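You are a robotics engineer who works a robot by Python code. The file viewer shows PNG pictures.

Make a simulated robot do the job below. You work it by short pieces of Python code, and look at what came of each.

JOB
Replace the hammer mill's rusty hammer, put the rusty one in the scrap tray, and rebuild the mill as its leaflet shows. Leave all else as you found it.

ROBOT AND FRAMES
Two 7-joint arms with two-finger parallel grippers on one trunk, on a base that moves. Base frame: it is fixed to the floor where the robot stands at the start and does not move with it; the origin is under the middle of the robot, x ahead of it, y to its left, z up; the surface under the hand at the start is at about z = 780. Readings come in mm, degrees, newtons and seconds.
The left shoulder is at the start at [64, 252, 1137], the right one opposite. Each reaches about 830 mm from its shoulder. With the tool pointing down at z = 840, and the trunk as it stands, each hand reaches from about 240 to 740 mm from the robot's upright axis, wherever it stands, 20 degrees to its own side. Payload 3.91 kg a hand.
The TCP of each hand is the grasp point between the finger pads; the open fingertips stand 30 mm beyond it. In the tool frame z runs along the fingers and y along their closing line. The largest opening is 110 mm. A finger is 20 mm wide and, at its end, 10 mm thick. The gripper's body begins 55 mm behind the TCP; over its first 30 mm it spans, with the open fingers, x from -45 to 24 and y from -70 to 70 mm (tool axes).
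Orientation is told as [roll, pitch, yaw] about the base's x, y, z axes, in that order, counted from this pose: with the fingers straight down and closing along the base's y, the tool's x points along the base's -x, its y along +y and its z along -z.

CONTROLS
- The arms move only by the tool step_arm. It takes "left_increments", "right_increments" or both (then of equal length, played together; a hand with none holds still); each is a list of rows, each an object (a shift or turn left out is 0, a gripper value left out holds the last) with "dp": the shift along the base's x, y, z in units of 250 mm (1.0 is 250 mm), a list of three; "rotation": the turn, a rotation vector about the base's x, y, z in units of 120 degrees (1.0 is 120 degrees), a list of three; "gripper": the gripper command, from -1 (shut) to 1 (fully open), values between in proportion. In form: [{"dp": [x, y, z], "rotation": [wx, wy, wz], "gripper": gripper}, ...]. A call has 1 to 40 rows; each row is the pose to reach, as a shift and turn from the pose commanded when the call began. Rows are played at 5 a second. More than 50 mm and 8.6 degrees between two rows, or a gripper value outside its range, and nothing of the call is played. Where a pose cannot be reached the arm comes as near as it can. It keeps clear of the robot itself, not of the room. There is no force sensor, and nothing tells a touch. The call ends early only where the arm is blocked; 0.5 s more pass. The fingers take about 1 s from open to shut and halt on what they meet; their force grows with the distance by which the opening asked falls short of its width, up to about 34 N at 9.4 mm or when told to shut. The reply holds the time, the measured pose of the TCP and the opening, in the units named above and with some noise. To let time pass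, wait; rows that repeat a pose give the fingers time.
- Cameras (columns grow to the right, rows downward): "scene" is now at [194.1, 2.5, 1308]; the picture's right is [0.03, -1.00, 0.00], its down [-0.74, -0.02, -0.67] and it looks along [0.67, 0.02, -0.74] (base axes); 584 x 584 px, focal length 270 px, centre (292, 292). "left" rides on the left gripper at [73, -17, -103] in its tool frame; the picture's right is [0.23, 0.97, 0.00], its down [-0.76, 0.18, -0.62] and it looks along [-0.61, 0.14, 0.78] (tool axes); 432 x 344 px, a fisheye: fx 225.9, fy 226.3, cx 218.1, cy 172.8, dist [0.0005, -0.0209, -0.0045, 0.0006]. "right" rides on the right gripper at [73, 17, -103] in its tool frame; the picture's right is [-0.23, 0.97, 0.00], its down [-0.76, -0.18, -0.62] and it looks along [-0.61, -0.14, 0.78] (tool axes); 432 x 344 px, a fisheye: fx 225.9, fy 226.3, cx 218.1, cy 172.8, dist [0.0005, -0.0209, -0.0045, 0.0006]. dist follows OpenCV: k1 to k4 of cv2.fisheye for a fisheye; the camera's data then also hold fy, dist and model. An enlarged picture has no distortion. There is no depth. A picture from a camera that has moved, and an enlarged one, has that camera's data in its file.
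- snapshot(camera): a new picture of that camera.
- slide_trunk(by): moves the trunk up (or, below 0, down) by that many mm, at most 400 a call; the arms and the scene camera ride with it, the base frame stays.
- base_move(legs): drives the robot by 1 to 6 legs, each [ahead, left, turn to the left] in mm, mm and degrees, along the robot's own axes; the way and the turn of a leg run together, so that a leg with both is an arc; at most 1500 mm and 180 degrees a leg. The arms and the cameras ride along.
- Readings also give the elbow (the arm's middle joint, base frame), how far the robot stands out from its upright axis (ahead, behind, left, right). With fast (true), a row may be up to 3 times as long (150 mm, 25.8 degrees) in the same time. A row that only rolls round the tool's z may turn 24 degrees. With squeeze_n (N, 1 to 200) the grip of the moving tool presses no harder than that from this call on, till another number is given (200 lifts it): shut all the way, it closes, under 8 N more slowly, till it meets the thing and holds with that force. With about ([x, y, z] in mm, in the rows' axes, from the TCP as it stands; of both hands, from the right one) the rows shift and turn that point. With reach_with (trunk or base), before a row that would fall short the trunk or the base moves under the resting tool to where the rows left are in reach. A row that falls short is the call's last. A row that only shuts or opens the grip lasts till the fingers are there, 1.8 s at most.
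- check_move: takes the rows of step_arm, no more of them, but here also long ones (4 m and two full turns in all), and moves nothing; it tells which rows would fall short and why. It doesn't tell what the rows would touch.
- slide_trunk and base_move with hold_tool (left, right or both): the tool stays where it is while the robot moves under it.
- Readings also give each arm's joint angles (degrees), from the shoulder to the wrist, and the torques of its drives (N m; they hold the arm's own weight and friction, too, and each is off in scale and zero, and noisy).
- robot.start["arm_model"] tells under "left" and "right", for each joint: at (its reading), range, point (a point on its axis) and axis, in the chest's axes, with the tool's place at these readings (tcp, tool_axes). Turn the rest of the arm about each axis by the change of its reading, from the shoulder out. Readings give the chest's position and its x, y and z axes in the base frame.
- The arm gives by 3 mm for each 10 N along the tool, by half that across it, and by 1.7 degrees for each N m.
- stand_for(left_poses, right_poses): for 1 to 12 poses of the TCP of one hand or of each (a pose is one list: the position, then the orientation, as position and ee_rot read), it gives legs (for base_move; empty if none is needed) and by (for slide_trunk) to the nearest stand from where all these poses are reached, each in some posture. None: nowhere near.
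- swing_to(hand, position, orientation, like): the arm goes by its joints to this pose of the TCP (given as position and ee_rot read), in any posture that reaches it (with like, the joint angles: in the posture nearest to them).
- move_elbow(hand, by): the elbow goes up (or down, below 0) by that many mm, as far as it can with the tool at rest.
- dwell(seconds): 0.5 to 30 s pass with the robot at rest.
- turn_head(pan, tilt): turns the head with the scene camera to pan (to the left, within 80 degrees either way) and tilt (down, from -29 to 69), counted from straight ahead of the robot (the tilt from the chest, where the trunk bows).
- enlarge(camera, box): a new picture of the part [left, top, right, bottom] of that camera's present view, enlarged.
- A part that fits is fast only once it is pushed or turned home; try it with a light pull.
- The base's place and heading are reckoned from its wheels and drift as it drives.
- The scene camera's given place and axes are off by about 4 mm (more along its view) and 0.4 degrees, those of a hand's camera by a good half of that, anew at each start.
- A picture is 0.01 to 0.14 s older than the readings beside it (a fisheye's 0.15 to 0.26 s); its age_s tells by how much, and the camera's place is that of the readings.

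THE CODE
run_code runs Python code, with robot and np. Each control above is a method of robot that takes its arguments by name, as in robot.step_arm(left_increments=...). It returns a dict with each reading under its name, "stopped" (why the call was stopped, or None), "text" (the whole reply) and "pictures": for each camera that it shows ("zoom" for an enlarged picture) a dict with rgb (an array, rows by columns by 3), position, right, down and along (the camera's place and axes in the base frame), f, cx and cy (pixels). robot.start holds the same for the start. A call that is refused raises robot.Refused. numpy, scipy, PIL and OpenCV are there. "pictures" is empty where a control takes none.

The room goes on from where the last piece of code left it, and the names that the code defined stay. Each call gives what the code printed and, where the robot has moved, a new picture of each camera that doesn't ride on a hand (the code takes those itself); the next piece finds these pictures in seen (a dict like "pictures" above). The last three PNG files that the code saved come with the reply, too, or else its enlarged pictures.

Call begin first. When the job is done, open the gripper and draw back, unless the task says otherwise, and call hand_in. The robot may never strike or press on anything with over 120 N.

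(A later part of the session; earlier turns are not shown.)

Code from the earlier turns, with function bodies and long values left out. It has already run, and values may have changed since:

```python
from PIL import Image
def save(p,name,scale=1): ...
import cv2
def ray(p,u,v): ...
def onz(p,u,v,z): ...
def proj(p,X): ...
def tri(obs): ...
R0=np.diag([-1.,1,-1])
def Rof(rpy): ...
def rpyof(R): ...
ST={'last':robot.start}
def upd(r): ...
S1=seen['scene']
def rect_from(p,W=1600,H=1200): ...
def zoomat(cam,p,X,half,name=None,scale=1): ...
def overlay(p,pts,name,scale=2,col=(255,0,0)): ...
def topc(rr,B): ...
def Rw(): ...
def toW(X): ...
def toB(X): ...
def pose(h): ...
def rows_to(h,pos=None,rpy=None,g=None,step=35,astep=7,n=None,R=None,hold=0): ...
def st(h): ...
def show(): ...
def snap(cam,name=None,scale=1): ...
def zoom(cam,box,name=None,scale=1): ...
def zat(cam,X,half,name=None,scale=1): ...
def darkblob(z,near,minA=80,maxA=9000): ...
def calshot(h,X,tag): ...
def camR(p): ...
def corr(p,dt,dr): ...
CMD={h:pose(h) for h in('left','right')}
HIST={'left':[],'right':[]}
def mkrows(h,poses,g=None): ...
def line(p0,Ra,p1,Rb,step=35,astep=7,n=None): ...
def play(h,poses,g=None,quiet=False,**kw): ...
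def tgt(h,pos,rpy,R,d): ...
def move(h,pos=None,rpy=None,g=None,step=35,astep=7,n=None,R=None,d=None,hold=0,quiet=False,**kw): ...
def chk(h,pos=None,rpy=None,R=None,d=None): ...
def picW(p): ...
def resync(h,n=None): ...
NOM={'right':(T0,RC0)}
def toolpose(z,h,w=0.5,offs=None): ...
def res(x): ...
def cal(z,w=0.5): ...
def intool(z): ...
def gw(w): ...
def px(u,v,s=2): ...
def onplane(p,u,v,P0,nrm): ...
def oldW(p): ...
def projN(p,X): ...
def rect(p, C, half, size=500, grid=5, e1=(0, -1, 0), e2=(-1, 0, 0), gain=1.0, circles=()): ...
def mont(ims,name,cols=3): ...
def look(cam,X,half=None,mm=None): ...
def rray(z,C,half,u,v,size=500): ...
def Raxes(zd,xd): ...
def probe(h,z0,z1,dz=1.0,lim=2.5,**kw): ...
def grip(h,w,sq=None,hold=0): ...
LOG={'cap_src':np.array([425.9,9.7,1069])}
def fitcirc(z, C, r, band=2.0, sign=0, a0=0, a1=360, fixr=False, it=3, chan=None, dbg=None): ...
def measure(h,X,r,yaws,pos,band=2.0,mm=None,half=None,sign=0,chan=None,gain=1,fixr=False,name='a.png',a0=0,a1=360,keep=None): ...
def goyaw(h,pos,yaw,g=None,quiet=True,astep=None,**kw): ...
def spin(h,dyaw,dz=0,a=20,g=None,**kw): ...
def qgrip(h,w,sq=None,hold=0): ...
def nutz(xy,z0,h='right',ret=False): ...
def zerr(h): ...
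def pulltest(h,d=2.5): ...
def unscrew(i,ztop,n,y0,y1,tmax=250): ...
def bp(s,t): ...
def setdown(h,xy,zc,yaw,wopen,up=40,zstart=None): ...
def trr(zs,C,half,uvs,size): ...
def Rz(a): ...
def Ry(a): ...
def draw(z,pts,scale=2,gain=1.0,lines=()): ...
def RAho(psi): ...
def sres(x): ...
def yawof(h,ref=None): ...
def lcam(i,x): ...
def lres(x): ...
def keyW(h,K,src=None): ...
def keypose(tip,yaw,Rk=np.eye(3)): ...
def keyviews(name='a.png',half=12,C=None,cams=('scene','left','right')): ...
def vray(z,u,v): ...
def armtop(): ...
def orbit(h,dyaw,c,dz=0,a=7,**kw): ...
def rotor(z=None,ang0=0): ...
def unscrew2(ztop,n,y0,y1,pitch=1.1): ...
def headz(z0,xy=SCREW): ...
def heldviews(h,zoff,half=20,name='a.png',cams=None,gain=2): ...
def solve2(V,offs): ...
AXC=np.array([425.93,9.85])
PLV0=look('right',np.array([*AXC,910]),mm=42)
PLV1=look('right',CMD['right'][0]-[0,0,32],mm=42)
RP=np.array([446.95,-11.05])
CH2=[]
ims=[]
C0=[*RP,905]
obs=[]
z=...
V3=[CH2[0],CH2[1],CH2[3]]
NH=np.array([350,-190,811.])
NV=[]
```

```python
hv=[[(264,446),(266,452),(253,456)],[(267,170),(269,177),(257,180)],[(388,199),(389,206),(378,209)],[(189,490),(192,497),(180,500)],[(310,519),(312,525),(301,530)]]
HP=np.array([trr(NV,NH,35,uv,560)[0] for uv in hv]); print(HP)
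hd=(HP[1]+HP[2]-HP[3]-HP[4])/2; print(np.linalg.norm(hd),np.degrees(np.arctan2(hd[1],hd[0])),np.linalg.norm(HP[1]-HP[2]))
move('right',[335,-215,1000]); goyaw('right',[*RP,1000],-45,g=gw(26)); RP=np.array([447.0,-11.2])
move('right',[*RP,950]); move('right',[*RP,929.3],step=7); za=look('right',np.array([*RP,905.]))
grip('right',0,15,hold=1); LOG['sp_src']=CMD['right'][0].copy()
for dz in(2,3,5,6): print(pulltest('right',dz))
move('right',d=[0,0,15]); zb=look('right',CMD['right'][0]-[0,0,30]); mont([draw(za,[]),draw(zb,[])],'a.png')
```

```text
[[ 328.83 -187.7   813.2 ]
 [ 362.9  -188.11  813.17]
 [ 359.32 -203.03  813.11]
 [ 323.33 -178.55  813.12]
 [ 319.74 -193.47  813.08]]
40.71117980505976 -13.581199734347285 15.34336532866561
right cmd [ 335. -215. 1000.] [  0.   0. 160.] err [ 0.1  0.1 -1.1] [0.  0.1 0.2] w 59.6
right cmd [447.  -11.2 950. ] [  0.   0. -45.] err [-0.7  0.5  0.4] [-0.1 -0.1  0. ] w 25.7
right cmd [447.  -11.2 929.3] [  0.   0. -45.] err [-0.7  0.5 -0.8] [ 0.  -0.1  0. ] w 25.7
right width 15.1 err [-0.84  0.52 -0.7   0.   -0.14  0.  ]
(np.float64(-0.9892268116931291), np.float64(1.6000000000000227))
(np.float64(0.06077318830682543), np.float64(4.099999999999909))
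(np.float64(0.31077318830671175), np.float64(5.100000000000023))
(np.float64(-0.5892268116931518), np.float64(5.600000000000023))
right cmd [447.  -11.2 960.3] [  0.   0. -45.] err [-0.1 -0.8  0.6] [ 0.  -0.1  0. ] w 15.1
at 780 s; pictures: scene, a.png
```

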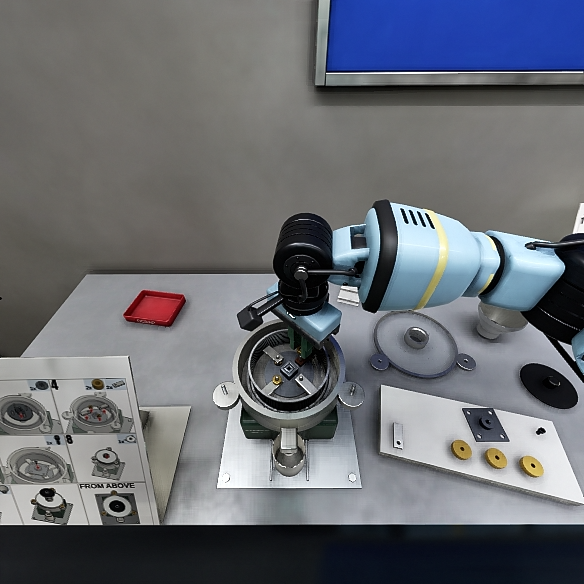

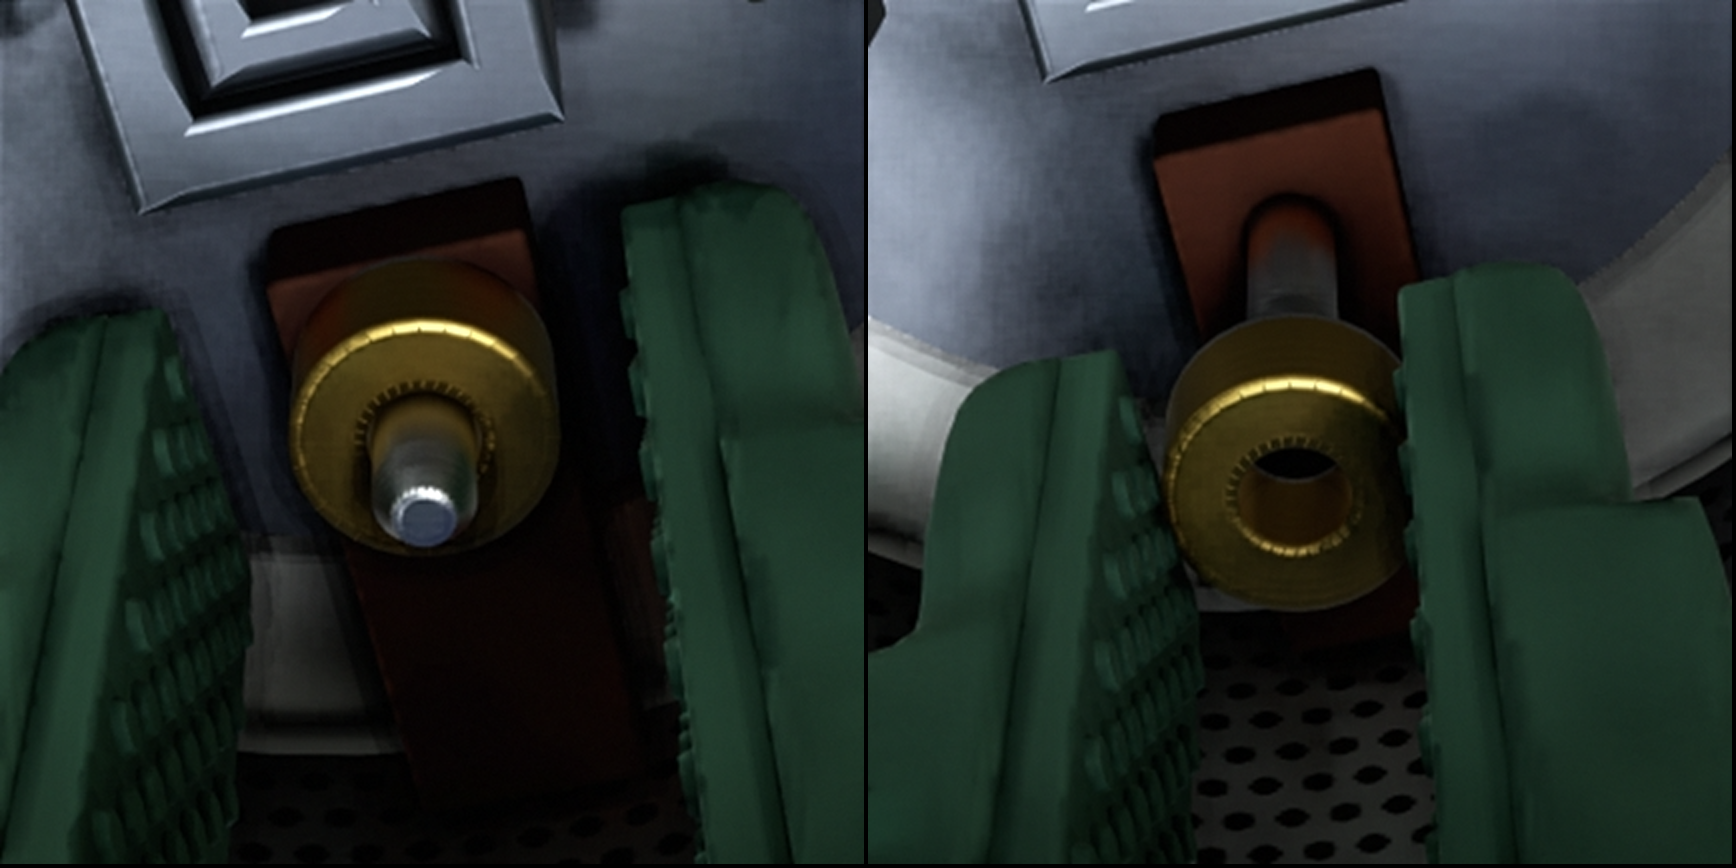

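```python
move('right',d=[0,0,45]); goyaw('right',[400,-230,1005],-45)
LOG['sp_dst']=setdown('right',bp(110,92),835.6,-45,28); print(LOG['sp_dst'])
HD=np.array([0.7071,-0.7071]); GH=RP+10*HD
goyaw('right',[420,-200,1005],-45); goyaw('right',[*GH,1000],-45,g=gw(25)); move('right',[*GH,945]); move('right',[*GH,922],step=7); za=look('right',np.array([*GH,898.]),mm=28)
grip('right',0,20,hold=1); LOG['h_src']=CMD['right'][0].copy(); HG0=look('right',np.array([*GH,898.]),mm=28)
for dz in(2,3,5,6,6,6): print(pulltest('right',dz))
move('right',d=[0,0,10]); zb=look('right',CMD['right'][0]-[0,0,30],mm=28); mont([draw(za,[],gain=1.5),draw(zb,[],gain=1.5)],'a.png')
```

```text
right cmd [ 447.   -11.2 1005.3] [  0.   0. -45.] err [ 0.  -0.6 -0.4] [-0.1 -0.1  0. ] w 15.1
[[837.6  836.6 ]
 [ -0.74   1.63]]
[ 380.22 -283.19  837.83]
right cmd [454.07 -18.27 945.  ] [  0.   0. -45.] err [ 0.6 -0.8 -0.6] [-0.1 -0.1  0. ] w 25.0
right cmd [454.07 -18.27 922.  ] [  0.   0. -45.] err [-1.  -0.6  0.5] [-0.  0.  0.] w 25.0
right width 15.4 err [-0.86 -0.41  0.7  -0.    0.    0.  ]
(np.float64(-0.7379860616533733), np.float64(1.2999999999999545))
(np.float64(-0.4879860616533733), np.float64(2.7000000000000455))
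(np.float64(0.0620139383465812), np.float64(5.7999999999999545))
(np.float64(-0.13798606165346428), np.float64(4.600000000000023))
(np.float64(-0.3245695910241011), np.float64(6.399999999999977))
(np.float64(-0.3879860616534643), np.float64(6.5))
right cmd [454.07 -18.27 960.  ] [  0.   0. -45.] err [-0.4  0.2 -0.6] [-0.  0.  0.] w 15.4
at 798 s; pictures: scene, a.png
```

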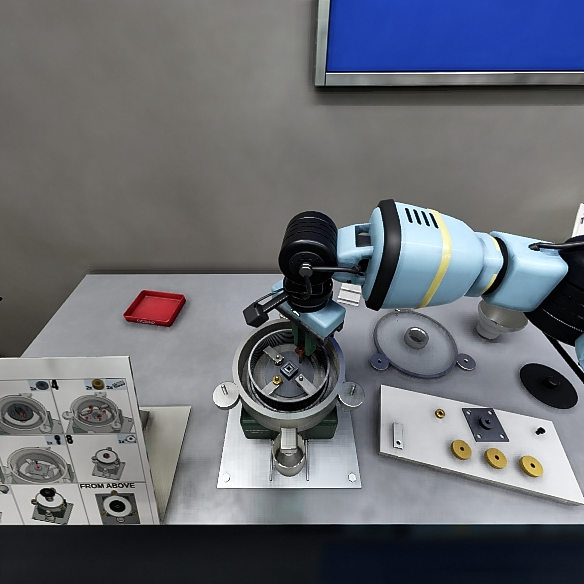

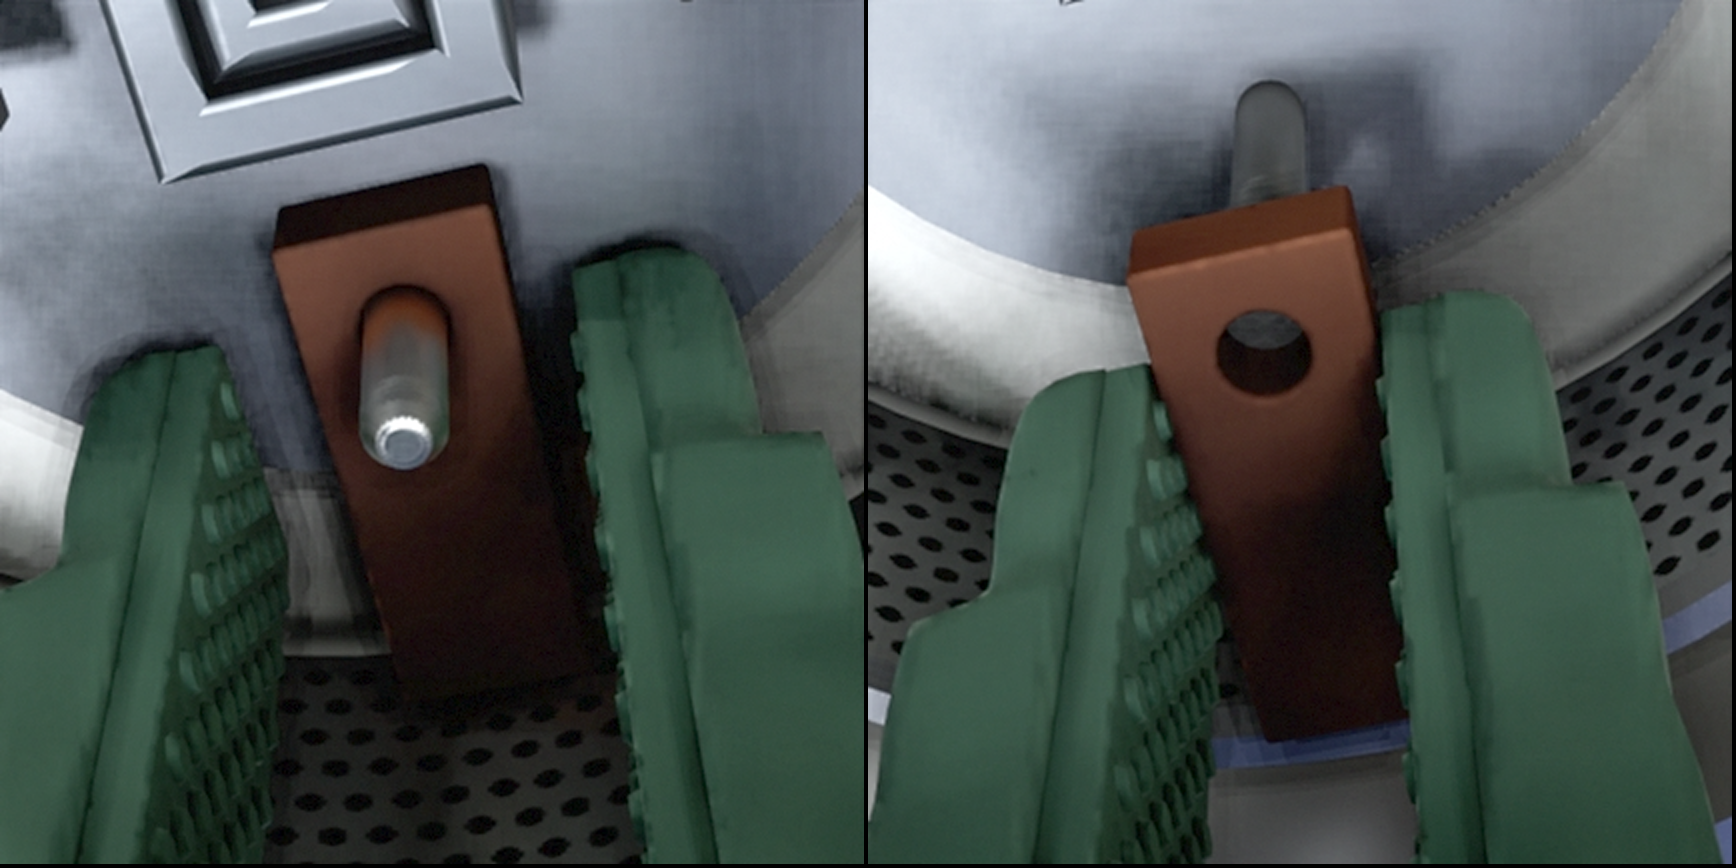

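```python
def probe(h,z0,z1,dz=1.0,lim=1.6,**kw):
    out=[]; p=CMD[h][0].copy(); H0=list(HIST[h])
    for z in np.arange(z0,z1-1e-6,-dz):
        r=move(h,[p[0],p[1],z],quiet=True,**kw)
        if r['bad']: break
        s=snap(h); pz=0.5*(s['state'][h][0][2]+(s['position']-s['state'][h][1]@NOM[h][0])[2])
        out.append((z,pz-z,*r[h+'_joint torques'][:4]))
        if len(out)>1 and ((pz-z>lim and pz-z-out[-2][1]>0.7*dz and out[-2][1]>0.3) or pz-z>lim+1.3): break
    HIST[h]=H0
    return np.array(out)
move('right',d=[0,0,45]); goyaw('right',[380,-230,1005],-13.6)
LOG['rusty_dst']=setdown('right',bp(84,40),836.0,-13.6,26); print(LOG['rusty_dst'])
nd=Rz(-13.58)[:2,0]; GN=HP[0][:2]+10*nd
goyaw('right',[*GN,870],-13.58,g=gw(26)); move('right',[*GN,845],step=12); upd(robot.dwell(seconds=0.5))
z=look('right',HP[0],mm=28); print(fitcirc(z,[*HP[0][:2],812.3],3.5,1.2,0)); Image.fromarray(draw(z,[[*HP[0][:2],812.3]])).save('a.png')
```

```text
right cmd [ 454.07  -18.27 1005.  ] [  0.   0. -45.] err [ 0.5  0.2 -0.1] [-0.  0.  0.] w 15.4
[[838.   837.   836.  ]
 [  0.15   1.17   2.12]]
[ 335.6  -245.93  837.72]
right cmd [ 338.55 -190.05  845.  ] [  0.    0.  -13.6] err [-0.7  0.8  0.7] [ 0.1 -0.2 -0. ] w 26.6
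(array([ 329.43, -187.5 ,  812.3 ]), np.float64(3.6313987305480127), 0.9583333333333334)
at 809 s; pictures: scene, a.png
```

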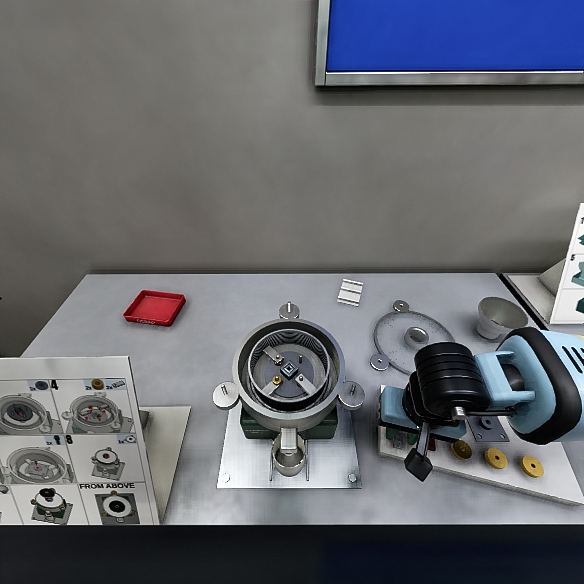

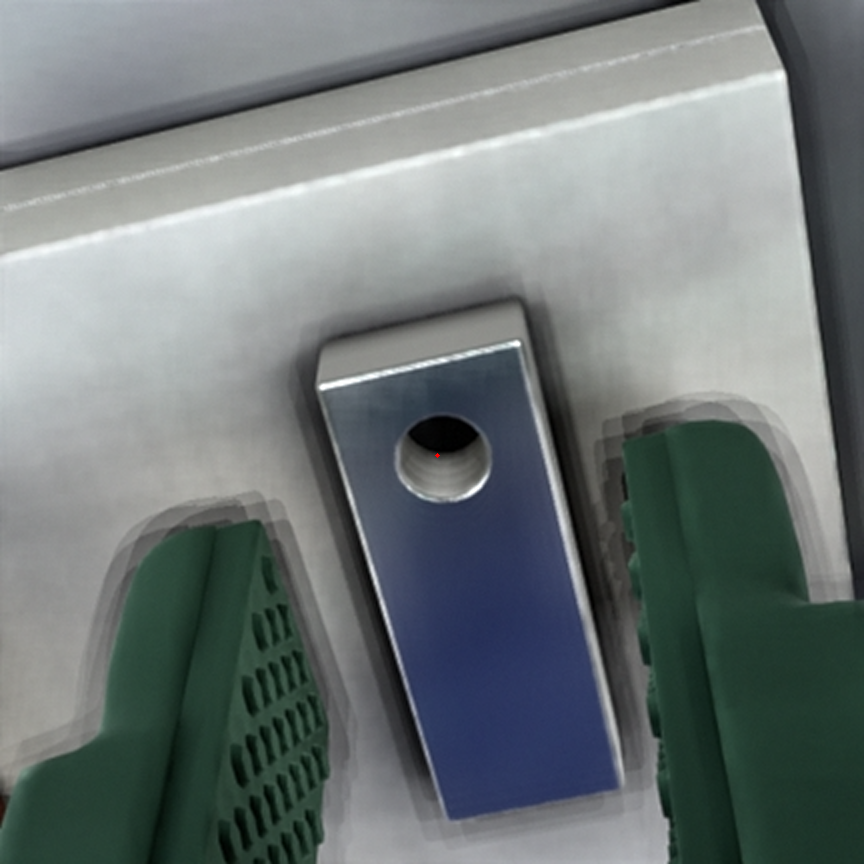

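```python
move('right',[*GN+np.array([0.2,0.1]),836.8],step=5); grip('right',0,25,hold=1)
move('right',d=[0,0,10],step=5); move('right',d=[0,0,40]); upd(robot.dwell(seconds=0.5))
z=look('right',CMD['right'][0]-[0,0,24],mm=28); HG1=z
def holetool(z,xy,zt,r,band=1.5,sign=0):
    t=intool(z); return fitcirc(t,[xy[0],xy[1],zt],r,band,sign)
print('new',holetool(HG1,(10,0),23.7,3.6)); print('rusty',holetool(zb,(10,0),24,3.5))
HT=holetool(HG1,(10,0),23.7,3.6)[0]
move('right',[338,-200,1005]); R=Rof([0,0,-45]); P=np.array([*RP,913.7+4+9])-R@HT; print(P)
goyaw('right',[P[0],P[1],1000],-45); move('right',P+[0,0,12]); move('right',P,step=6); upd(robot.dwell(seconds=0.5))
def views(C,cams=('scene','right'),half=20,name='a.png',gain=1.6,axis=None):
    C=np.array(C,float); out={};ims=[]
    for c in cams:
        z=look(c,C,mm=half); out[c]=z; d=C-z['position']; d/=np.linalg.norm(d)
        e1=np.cross(d,[0,0,1.]); e1/=np.linalg.norm(e1); e2=np.cross(d,e1)
        ims.append(rect(z,C,half,size=600,grid=0,e1=e1,e2=e2,gain=gain)); z['view']=(C,e1,e2,half); k=300/half
        for X in [C+[0,0,a] for a in range(-25,26,5)]:
            u,v=proj(z,X); P=onplane(z,u,v,C,d); cv2.circle(ims[-1],(int(300+(P-C)@e1*k),int(300+(P-C)@e2*k)),2,(255,0,0),-1)
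    mont(ims,name); return out
V=views([*RP,913.7])
```

```text
right cmd [ 338.75 -189.95  836.8 ] [  0.    0.  -13.6] err [ 0.3 -0.4 -0.7] [ 0.1 -0.3 -0. ] w 26.6
right width 15.4 err [ 0.23 -0.29 -0.8  -0.07  0.12 -0.02]
right cmd [ 338.75 -189.95  846.8 ] [  0.    0.  -13.6] err [ 0.6  0.2 -0.4] [-0.1  0.1 -0. ] w 15.4
right cmd [ 338.75 -189.95  886.8 ] [  0.    0.  -13.6] err [-1.4 -0.9  0.3] [-0.1  0.1 -0. ] w 15.4
new (array([ 9.84, -0.05, 23.7 ]), np.float64(3.583938848065677), 0.85)
rusty (array([10.69,  0.27, 24.  ]), np.float64(3.3671717104454397), 1.0)
right cmd [ 338. -200. 1005.] [  0.    0.  -13.6] err [ 0.8 -0.6 -0.1] [-0.1  0.1 -0. ] w 15.4
[454.   -18.12 950.4 ]
right cmd [454.   -18.12 962.4 ] [  0.   0. -45.] err [0.9 0.  0.3] [-0.1 -0.1 -0.1] w 15.4
right cmd [454.   -18.12 950.4 ] [  0.   0. -45.] err [-0.5  1.1  0.5] [-0.1 -0.1 -0.1] w 15.4
at 818 s; pictures: scene, a.png
```

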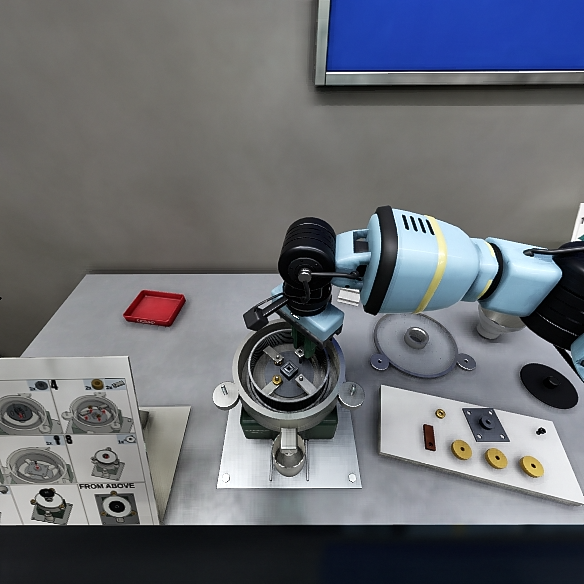

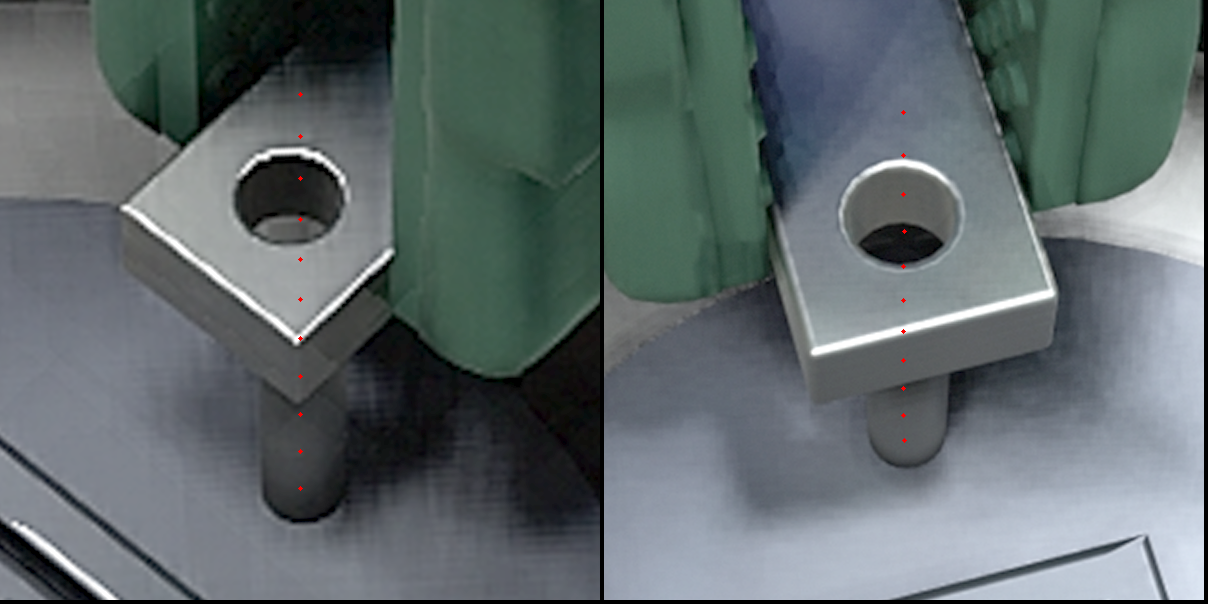

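```python
m=solve2(V,{'scene':11,'right':6}); print(m)
move('right',d=[*m,-2]); o=probe('right',947,936,dz=1.5); print(o[:,:2].T)
if o[-1,1]<1.6:
    o=probe('right',934,925,dz=3); print(o[:,:2].T); o=probe('right',924,917); print(o[:,:2].T)
V=views([*RP,900],half=25)
```

```text
[-0.04 -0.73]
right cmd [453.95 -18.85 948.4 ] [  0.   0. -45.] err [ 0.2  0.5 -0.5] [-0.1 -0.1 -0.1] w 15.4
[[947.   945.5  944.   942.5  941.   939.5  938.   936.5 ]
 [ -1.37  -0.12  -0.97  -0.47  -0.67   0.83  -0.27  -0.52]]
[[934.   931.   928.   925.  ]
 [ -0.42   0.18  -0.12  -0.32]]
[[924.   923.   922.   921.   920.   919.   918.  ]
 [  0.83  -0.22  -0.67  -0.82  -0.12   0.81   1.85]]
at 828 s; pictures: scene, a.png
```

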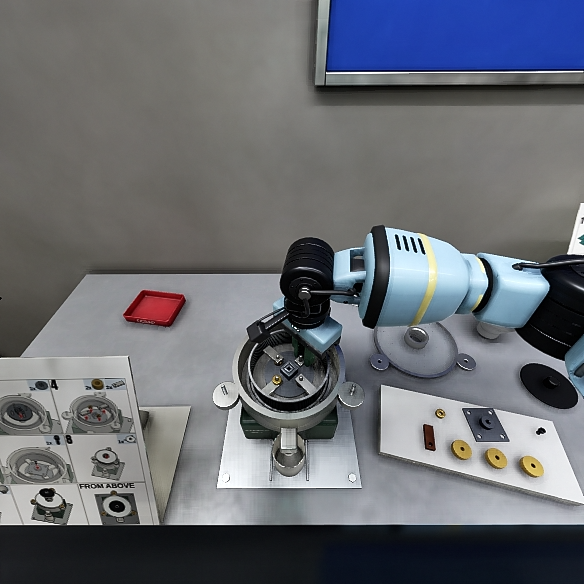

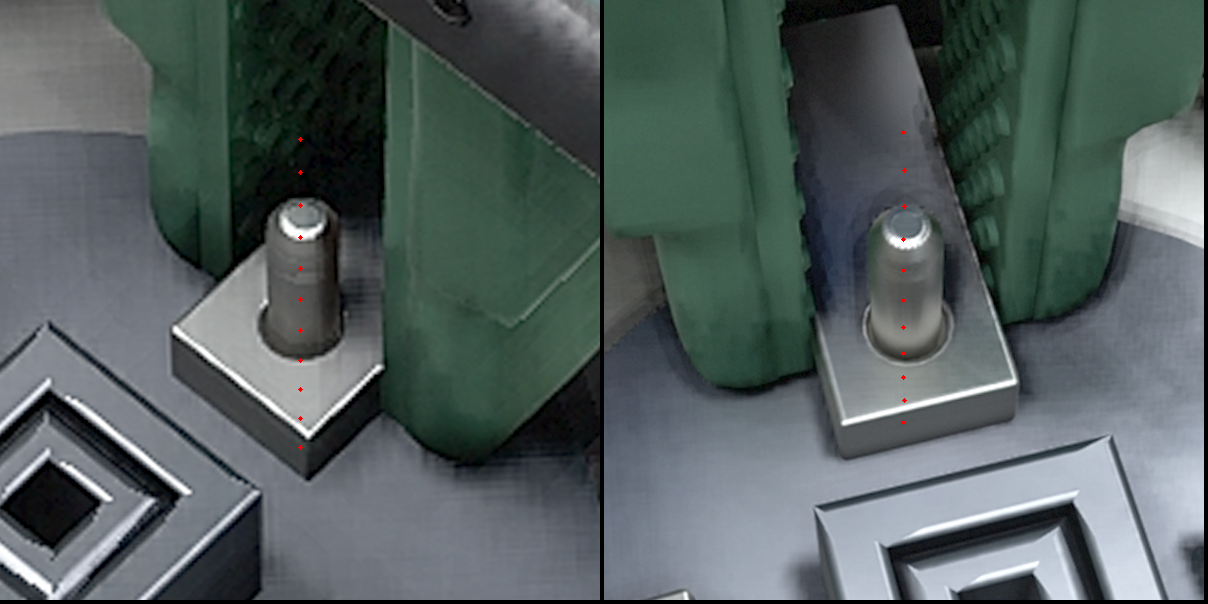

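```python
move('right',[*CMD['right'][0][:2],919.5]); qgrip('right',26,hold=1); move('right',d=[0,0,30],step=15)
CH3=[];ims=[]
for yw in(-45,-135,40):
    goyaw('right',[*RP,965],yw,g=gw(60)); upd(robot.dwell(seconds=0.5)); z=look('right',np.array([*RP,905.]),mm=40); CH3.append(z); ims.append(rect(z,[*RP,905],40,size=640,gain=1.2))
mont(ims,'b.png',3)
```

```text
right cmd [453.95 -18.85 919.5 ] [  0.   0. -45.] err [-0.   0.8 -0.1] [ 0.  -0.  -0.1] w 15.4
right cmd [453.95 -18.85 949.5 ] [  0.   0. -45.] err [ 0.7 -0.2  0.5] [ 0.1 -0.1 -0.1] w 26.5
at 836 s; pictures: scene, b.png
```

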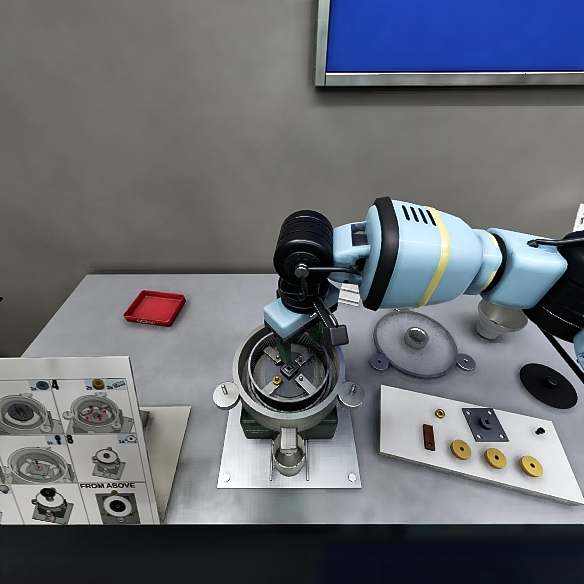

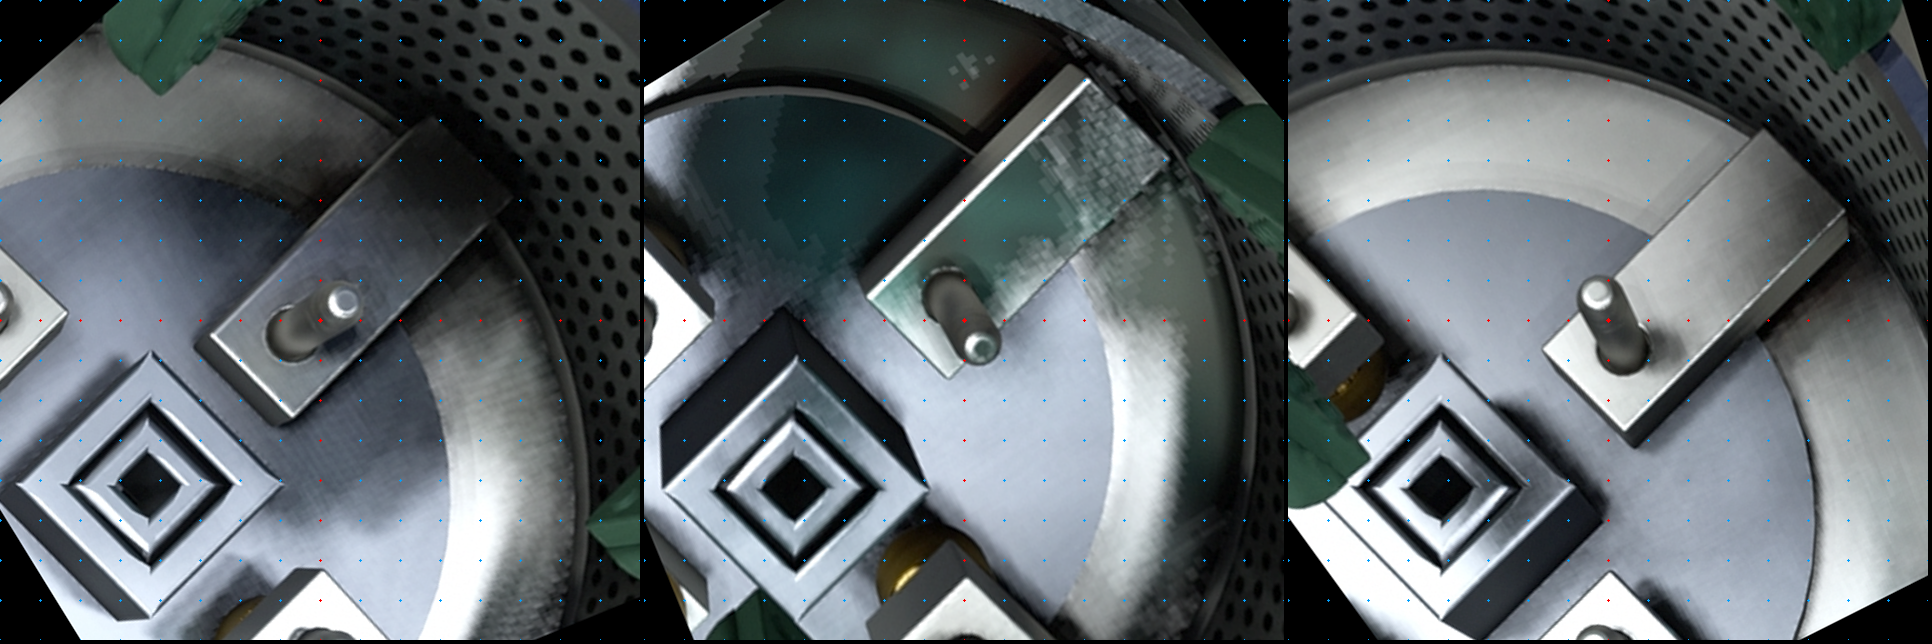

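```python
goyaw('right',[*RP,1005],-13.6,g=gw(28)); P=LOG['rusty_dst']; goyaw('right',[P[0],P[1],1005],-13.6); move('right',[P[0],P[1],860]); move('right',[P[0],P[1],837],step=8)
grip('right',0,25,hold=1); move('right',d=[0,0,20],step=10); move('right',[P[0],P[1],1010]); move('right',[430,-200,1060],[0,0,0])
z=look('scene',np.array([672,378,790.]),mm=90); Image.fromarray(rect(z,[672,378,780],90,size=720,grid=10)).save('a.png'); TRAY0=z
S1w=oldW(S1)
for uv in((190,279),(155,216),(10,315)): print('side table',onz(S1w,*uv,780))
print('leg',onz(S1w,254,392,0),onz(S1w,214,387,0)); show()
```

```text
right cmd [ 335.6  -245.93  860.  ] [  0.    0.  -13.6] err [-0.5  0.7 -0.7] [ 0.1  0.3 -0.1] w 27.7
right cmd [ 335.6  -245.93  837.  ] [  0.    0.  -13.6] err [ 0.7 -0.1 -1.5] [ 0.1  0.3 -0.1] w 27.7
right width 15.4 err [ 0.75 -0.02 -1.5   0.14  0.17 -0.1 ]
right cmd [ 335.6  -245.93  857.  ] [  0.    0.  -13.6] err [-0.5  0.5 -0.3] [ 0.2  0.3 -0.1] w 15.4
right cmd [ 335.6  -245.93 1010.  ] [  0.    0.  -13.6] err [ 1.4 -0.  -1.1] [ 0.2  0.3 -0.1] w 15.4
right cmd [ 430. -200. 1060.] [-0.  0.  0.] err [0.4 0.2 1.1] [ 0.1  0.1 -0.3] w 15.4
side table [ 91.18 654.82 780.  ]
side table [  89.7  1232.74  780.  ]
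side table [-391.3   756.03  780.  ]
leg [229.08 615.31   0.  ] [ 59.27 755.12   0.  ]
t 846.7 chest [  39.23    3.32 1173.7 ]
  left [ 330.9  331.4 1149.8] [-0.1  0.2  9.7] w 3.9 q [130.6, 72.4, -72.0, 128.2, 116.7, -112.5, 71.8] elb [ 175.45  563.28 1212.1 ]
  right [ 430.4 -199.8 1061.1] [ 0.1  0.1 -0.3] w 15.4 q [118.2, 47.5, -79.5, 116.8, -81.1, 100.8, -109.2] elb [ 303.11 -477.52 1187.7 ]
at 847 s; pictures: scene, a.png
```

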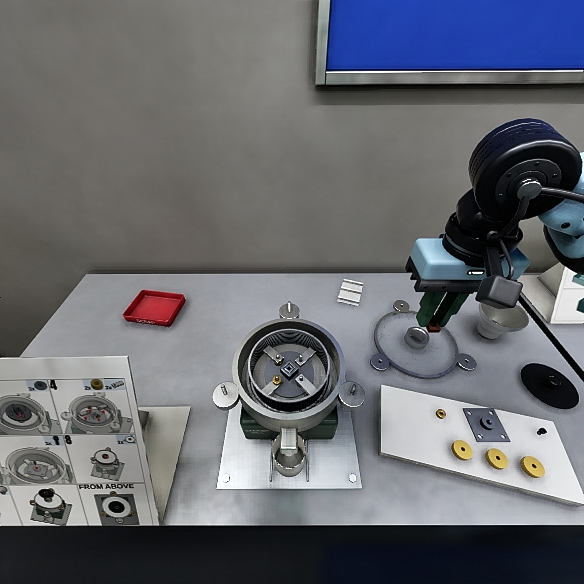

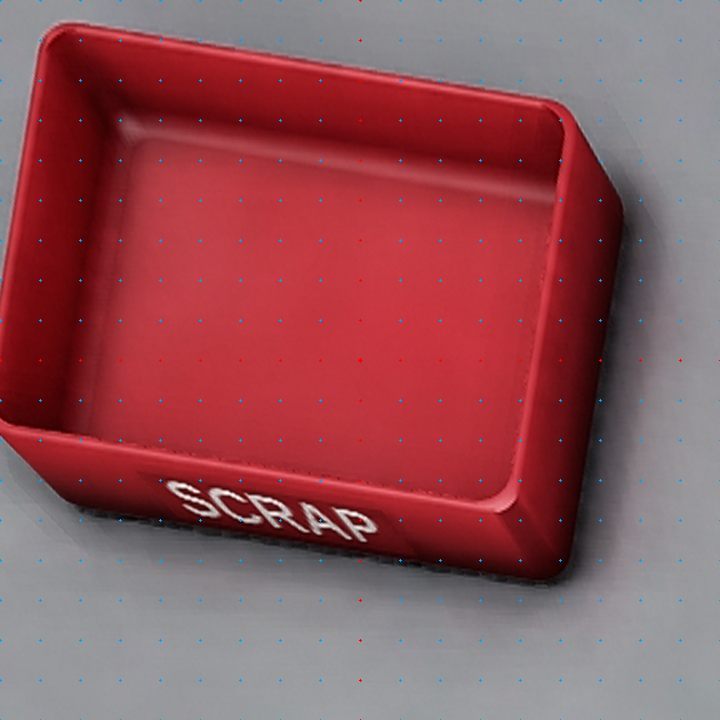

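```python
goyaw('left',[400,190,1160],0); move('right',[430,-220,1100]); show()
BASE0=ST['last']['robot x, y, heading']; print(BASE0)
def basemove(legs):
    b0=ST['last']['robot x, y, heading']; pre={h:pose(h) for h in CMD}
    r=upd(robot.base_move(legs=legs)); print(r['stopped'],r['robot x, y, heading'],[l for l in r['text'].split('\n') if ':' not in l or 'bump' in l])
    b1=r['robot x, y, heading']; Rd=Rz(b1[2]-b0[2]); o0=toW([b0[0],b0[1],0]); o1=toW([b1[0],b1[1],0])
    for h in CMD:
        CMD[h]=(o1+Rd@(CMD[h][0]-o0),Rd@CMD[h][1]); HIST[h]=[]; print(h,'cmd-vs-read',pose(h)[0]-CMD[h][0])
    return r
r=basemove([[0,150,0],[0,0,25]]); show()
TR=np.array([672.5,380.5])
def Rtilt(yaw,az,t): return Rz(az)@Ry(-t)@Rz(yaw-az)@R0
for t in(0,10,20):
    print(t); chk('right',[*TR,830],R=Rtilt(38,38,t))
```

```text
right cmd [ 430. -220. 1100.] [-0.  0.  0.] err [ 0.2 -0.2 -0.4] [ 0.2  0.1 -0.3] w 15.4
t 849.0 chest [  38.94    3.22 1174.1 ]
  left [ 398.8  189.4 1160.5] [ 0.1 -0.1 -0.1] w 3.9 q [128.9, 43.4, -73.6, 115.0, 112.0, -108.8, 76.7] elb [ 307.17  465.84 1239.6 ]
  right [ 430.2 -220.2 1099.6] [ 0.2  0.1 -0.3] w 15.4 q [123.2, 49.8, -78.6, 115.0, -76.3, 104.0, -112.1] elb [ 289.61 -484.17 1210.4 ]
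[218.6, 180.6, -18.1]
None [265.2, 327.6, 7.1] []
left cmd-vs-read [ 1.97 -5.81  0.6 ]
right cmd-vs-read [ 2.29 -3.4   0.5 ]
t 852.3 chest [  33.92  167.37 1173.2 ]
  left [ 281.4  490.5 1160.6] [ 0.1 -0.1 25.2] w 3.9 q [128.9, 43.4, -73.6, 115.0, 112.0, -108.9, 76.7] elb [  78.7   699.37 1244.8 ]
  right [ 483.4  134.7 1100.5] [ 0.1  0.  24.9] w 15.4 q [123.2, 49.7, -78.6, 115.0, -76.4, 103.9, -112.1] elb [ 469.19 -163.01 1209.3 ]
0
right hand would fall short: row 11, 12 (row 11: joint 7 at its end (1 is at the shoulder); short by 16.0 mm and 0.0 degrees; the last pose is in reach with the trunk moved by -150.0 mm; with reach_with the robot looks for a place from which the rows are in reach)
10
right hand would fall short: row 12 (row 12: the arm is stretched; short by 15.0 mm and 1.0 degrees; the last pose is in reach with the trunk moved by -50.0 mm; with reach_with the robot looks for a place from which the rows are in reach)
20
every row is in reach
at 852 s; pictures: scene
```

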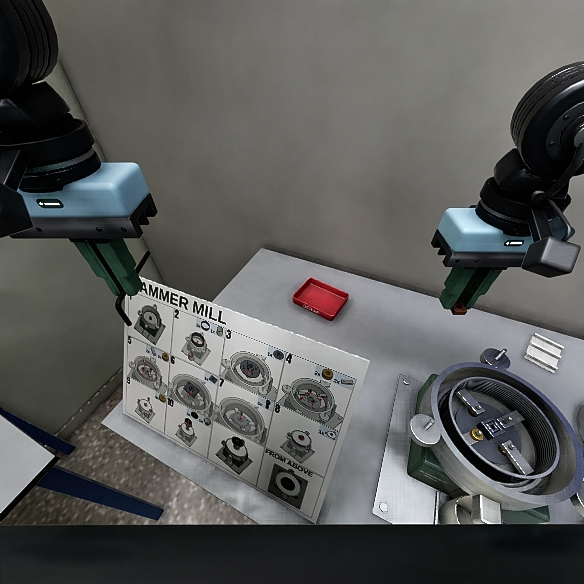

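```python
for h in CMD: CMD[h]=pose(h)
z=look('scene',np.array([672,378,790.]),mm=90); Image.fromarray(rect(z,[672,378,780],90,size=720,grid=10)).save('a.png')
TP=np.array([660,364])
for t in(6,10,13,16):
    print(t); chk('right',[*TP,815],R=Rtilt(20,38,t))
```

```text
6
right hand would fall short: row 12 (row 12: the arm is stretched; short by 11.0 mm and 0.0 degrees; the last pose is in reach with the trunk moved by -50.0 mm; with reach_with the robot looks for a place from which the rows are in reach)
10
every row is in reach
13
every row is in reach
16
every row is in reach
at 852 s; pictures: scene, a.png
```

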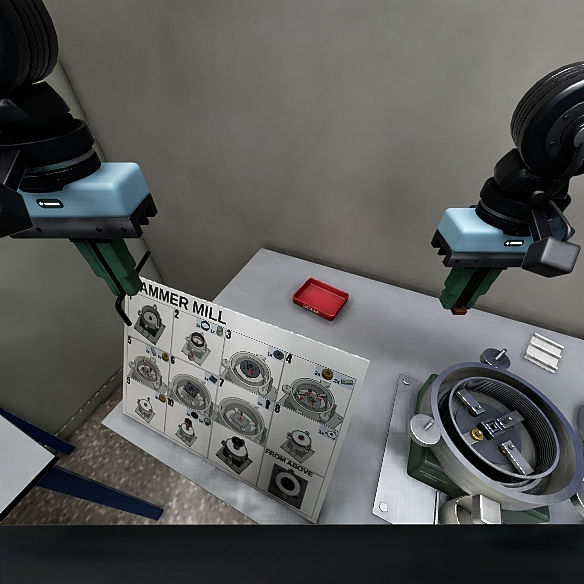

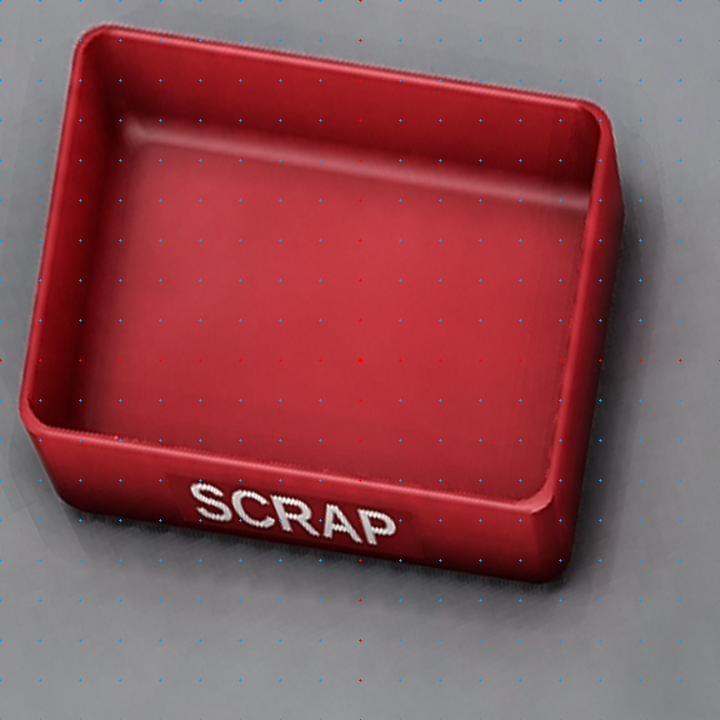

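```python
RT=Rtilt(20,38,12); TP=np.array([663,368])
move('right',[580,250,1060],R=RT); move('right',[645,350,960],R=RT); print(toW(ST['last']['right_elbow']))
move('right',[*TP,880],R=RT); print(toW(ST['last']['right_elbow']))
r=move('right',[*TP,835],R=RT,step=15); print(toW(ST['last']['right_elbow']))
save(look('scene',np.array([665,372,810.]),mm=90),'a.png'); save(snap('right'),'b.png',2)
```

```text
right cmd [ 580.  250. 1060.] [  3.8 -11.4  19.6] err [ 0.6  0.9 -1.5] [-0.2  0.1  0.2] w 15.4
right cmd [645. 350. 960.] [  3.8 -11.4  19.6] err [ 0.   0.4 -0.5] [-0.1 -0.  -0.1] w 15.4
[ 479.12   46.26 1147.2 ]
right cmd [663. 368. 880.] [  3.8 -11.4  19.6] err [ 0.8 -1.7 -0.1] [ 0.1 -0.1 -0.2] w 15.4
[ 454.21   94.49 1108.5 ]
right cmd [663. 368. 835.] [  3.8 -11.4  19.6] err [ 0.9 -2.4 -1. ] [ 0.1 -0.1 -0.1] w 15.4
[ 436.23  113.64 1087.5 ]
at 858 s; pictures: scene, a.png, b.png
```

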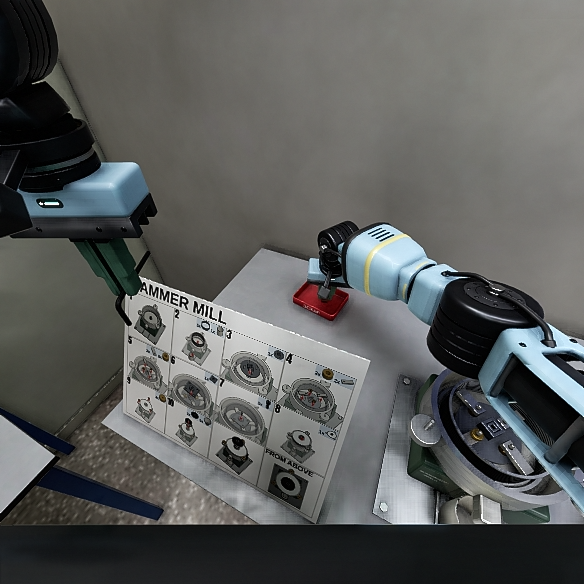

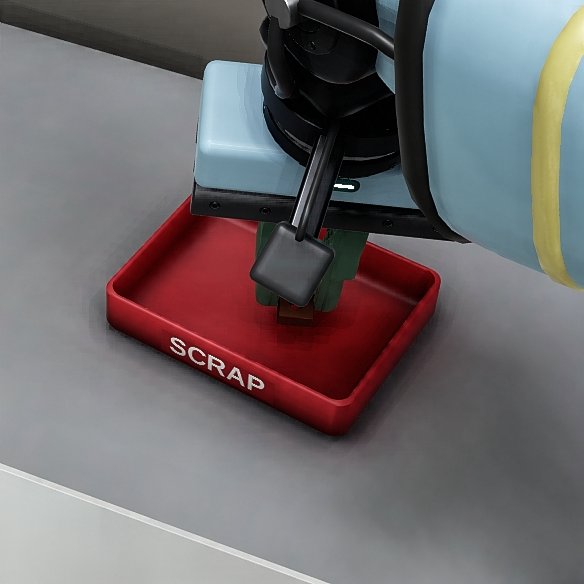

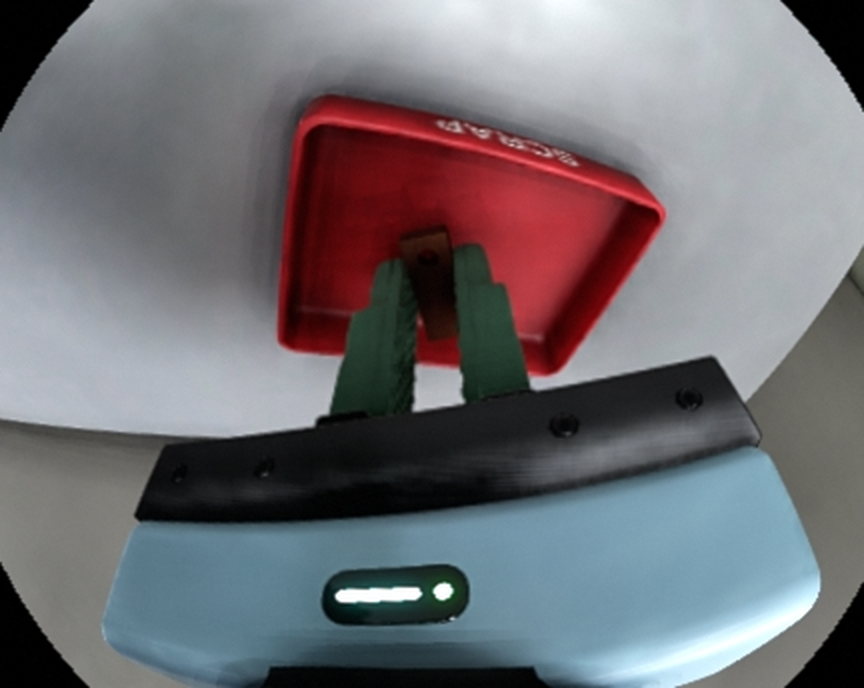

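```python
move('right',[*TP,824],R=RT,step=8); o=probe('right',822,812); print(o[:,:2].T); print(toW(ST['last']['right_elbow']))
move('right',[*TP,o[-1,0]+max(o[-1,1],0)-0.3],quiet=True); qgrip('right',28,hold=2)
move('right',[*TP-np.array([5,4]),860],step=12); move('right',[645,350,960]); save(look('right',np.array([665,372,790.]),mm=80),'a.png',2)
move('right',[580,250,1060]); move('right',[483,135,1100],[0,0,25])
```

```text
right cmd [663. 368. 824.] [  3.8 -11.4  19.6] err [ 1.  -1.4 -0.8] [ 0.1 -0.1 -0.1] w 15.4
[[822.   821.   820.   819.   818.   817.  ]
 [ -1.39  -0.21  -0.51   0.39   1.29   2.24]]
[ 429.97  121.79 1080.5 ]
right cmd [658. 364. 860.] [  3.8 -11.4  19.6] err [ 1.3 -1.6  0.9] [-0.  -0.1 -0.1] w 28.4
right cmd [645. 350. 960.] [  3.8 -11.4  19.6] err [-0.  -2.3 -1.2] [-0.  -0.1 -0. ] w 28.4
right cmd [ 580.  250. 1060.] [  3.8 -11.4  19.6] err [-0.9 -2.2  0.3] [-0.  -0.3 -0.2] w 28.4
right cmd [ 483.  135. 1100.] [ 0.  0. 25.] err [ 1.  -2.  -0.2] [ 0.  -0.1  0.2] w 28.4
at 868 s; pictures: scene, a.png
```

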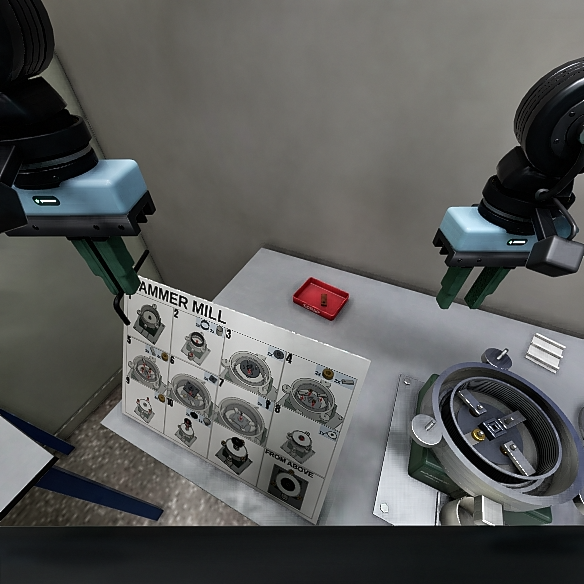

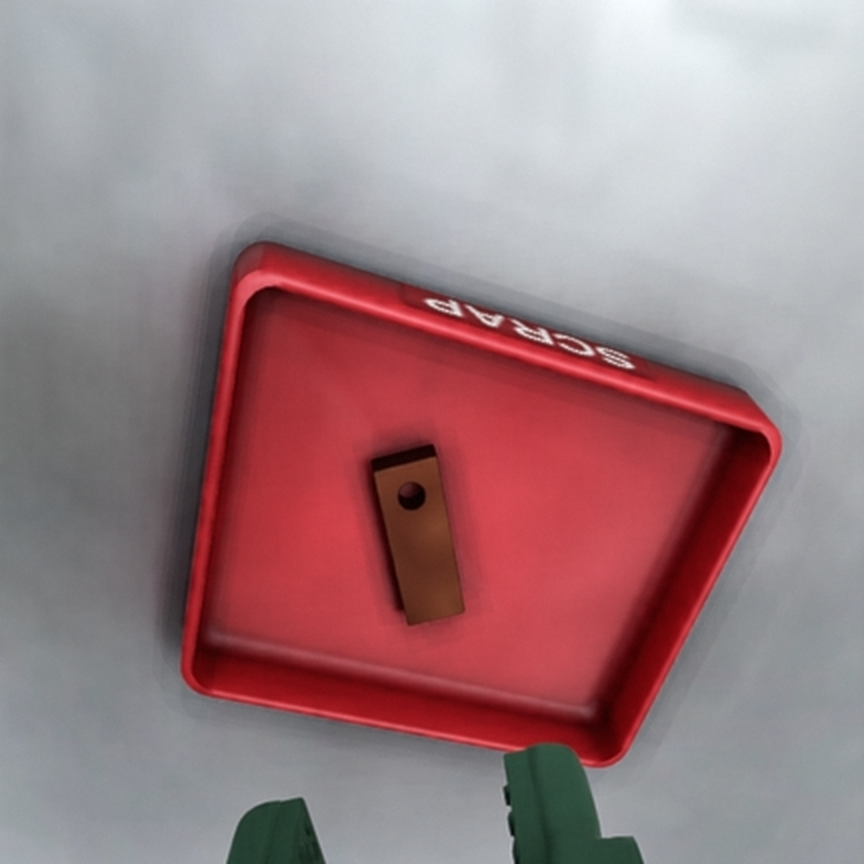

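```python
za=zoom('scene',[262,345,359,442]); zb_=zoom('scene',[120,335,217,432]); zc=zoom('scene',[175,365,272,462])
mont([cv2.resize(z['rgb'],(876,876),interpolation=cv2.INTER_CUBIC) for z in(za,zb_,zc)],'a.png',2)
r=basemove([[0,0,-25.2],[0,-150,0]]); show()
goyaw('left',[330,330,1150],10)
```

```text
None [214.4, 184.7, -18.0] []
left cmd-vs-read [6.34 3.04 0.6 ]
right cmd-vs-read [5.69 1.72 0.9 ]
t 871.6 chest [  38.24    2.78 1170.6 ]
  left [ 400.4  189.4 1161.2] [ 0.1 -0.1  0. ] w 3.9 q [129.3, 43.3, -73.4, 114.8, 112.3, -109.1, 76.9] elb [ 305.45  462.75 1236.8 ]
  right [ 430.8 -219.4 1100.9] [ 0.   0.  -0.1] w 28.4 q [123.6, 49.7, -78.3, 115.1, -76.1, 104.3, -112.1] elb [ 292.52 -485.   1206.  ]
at 873 s; pictures: scene, a.png
```

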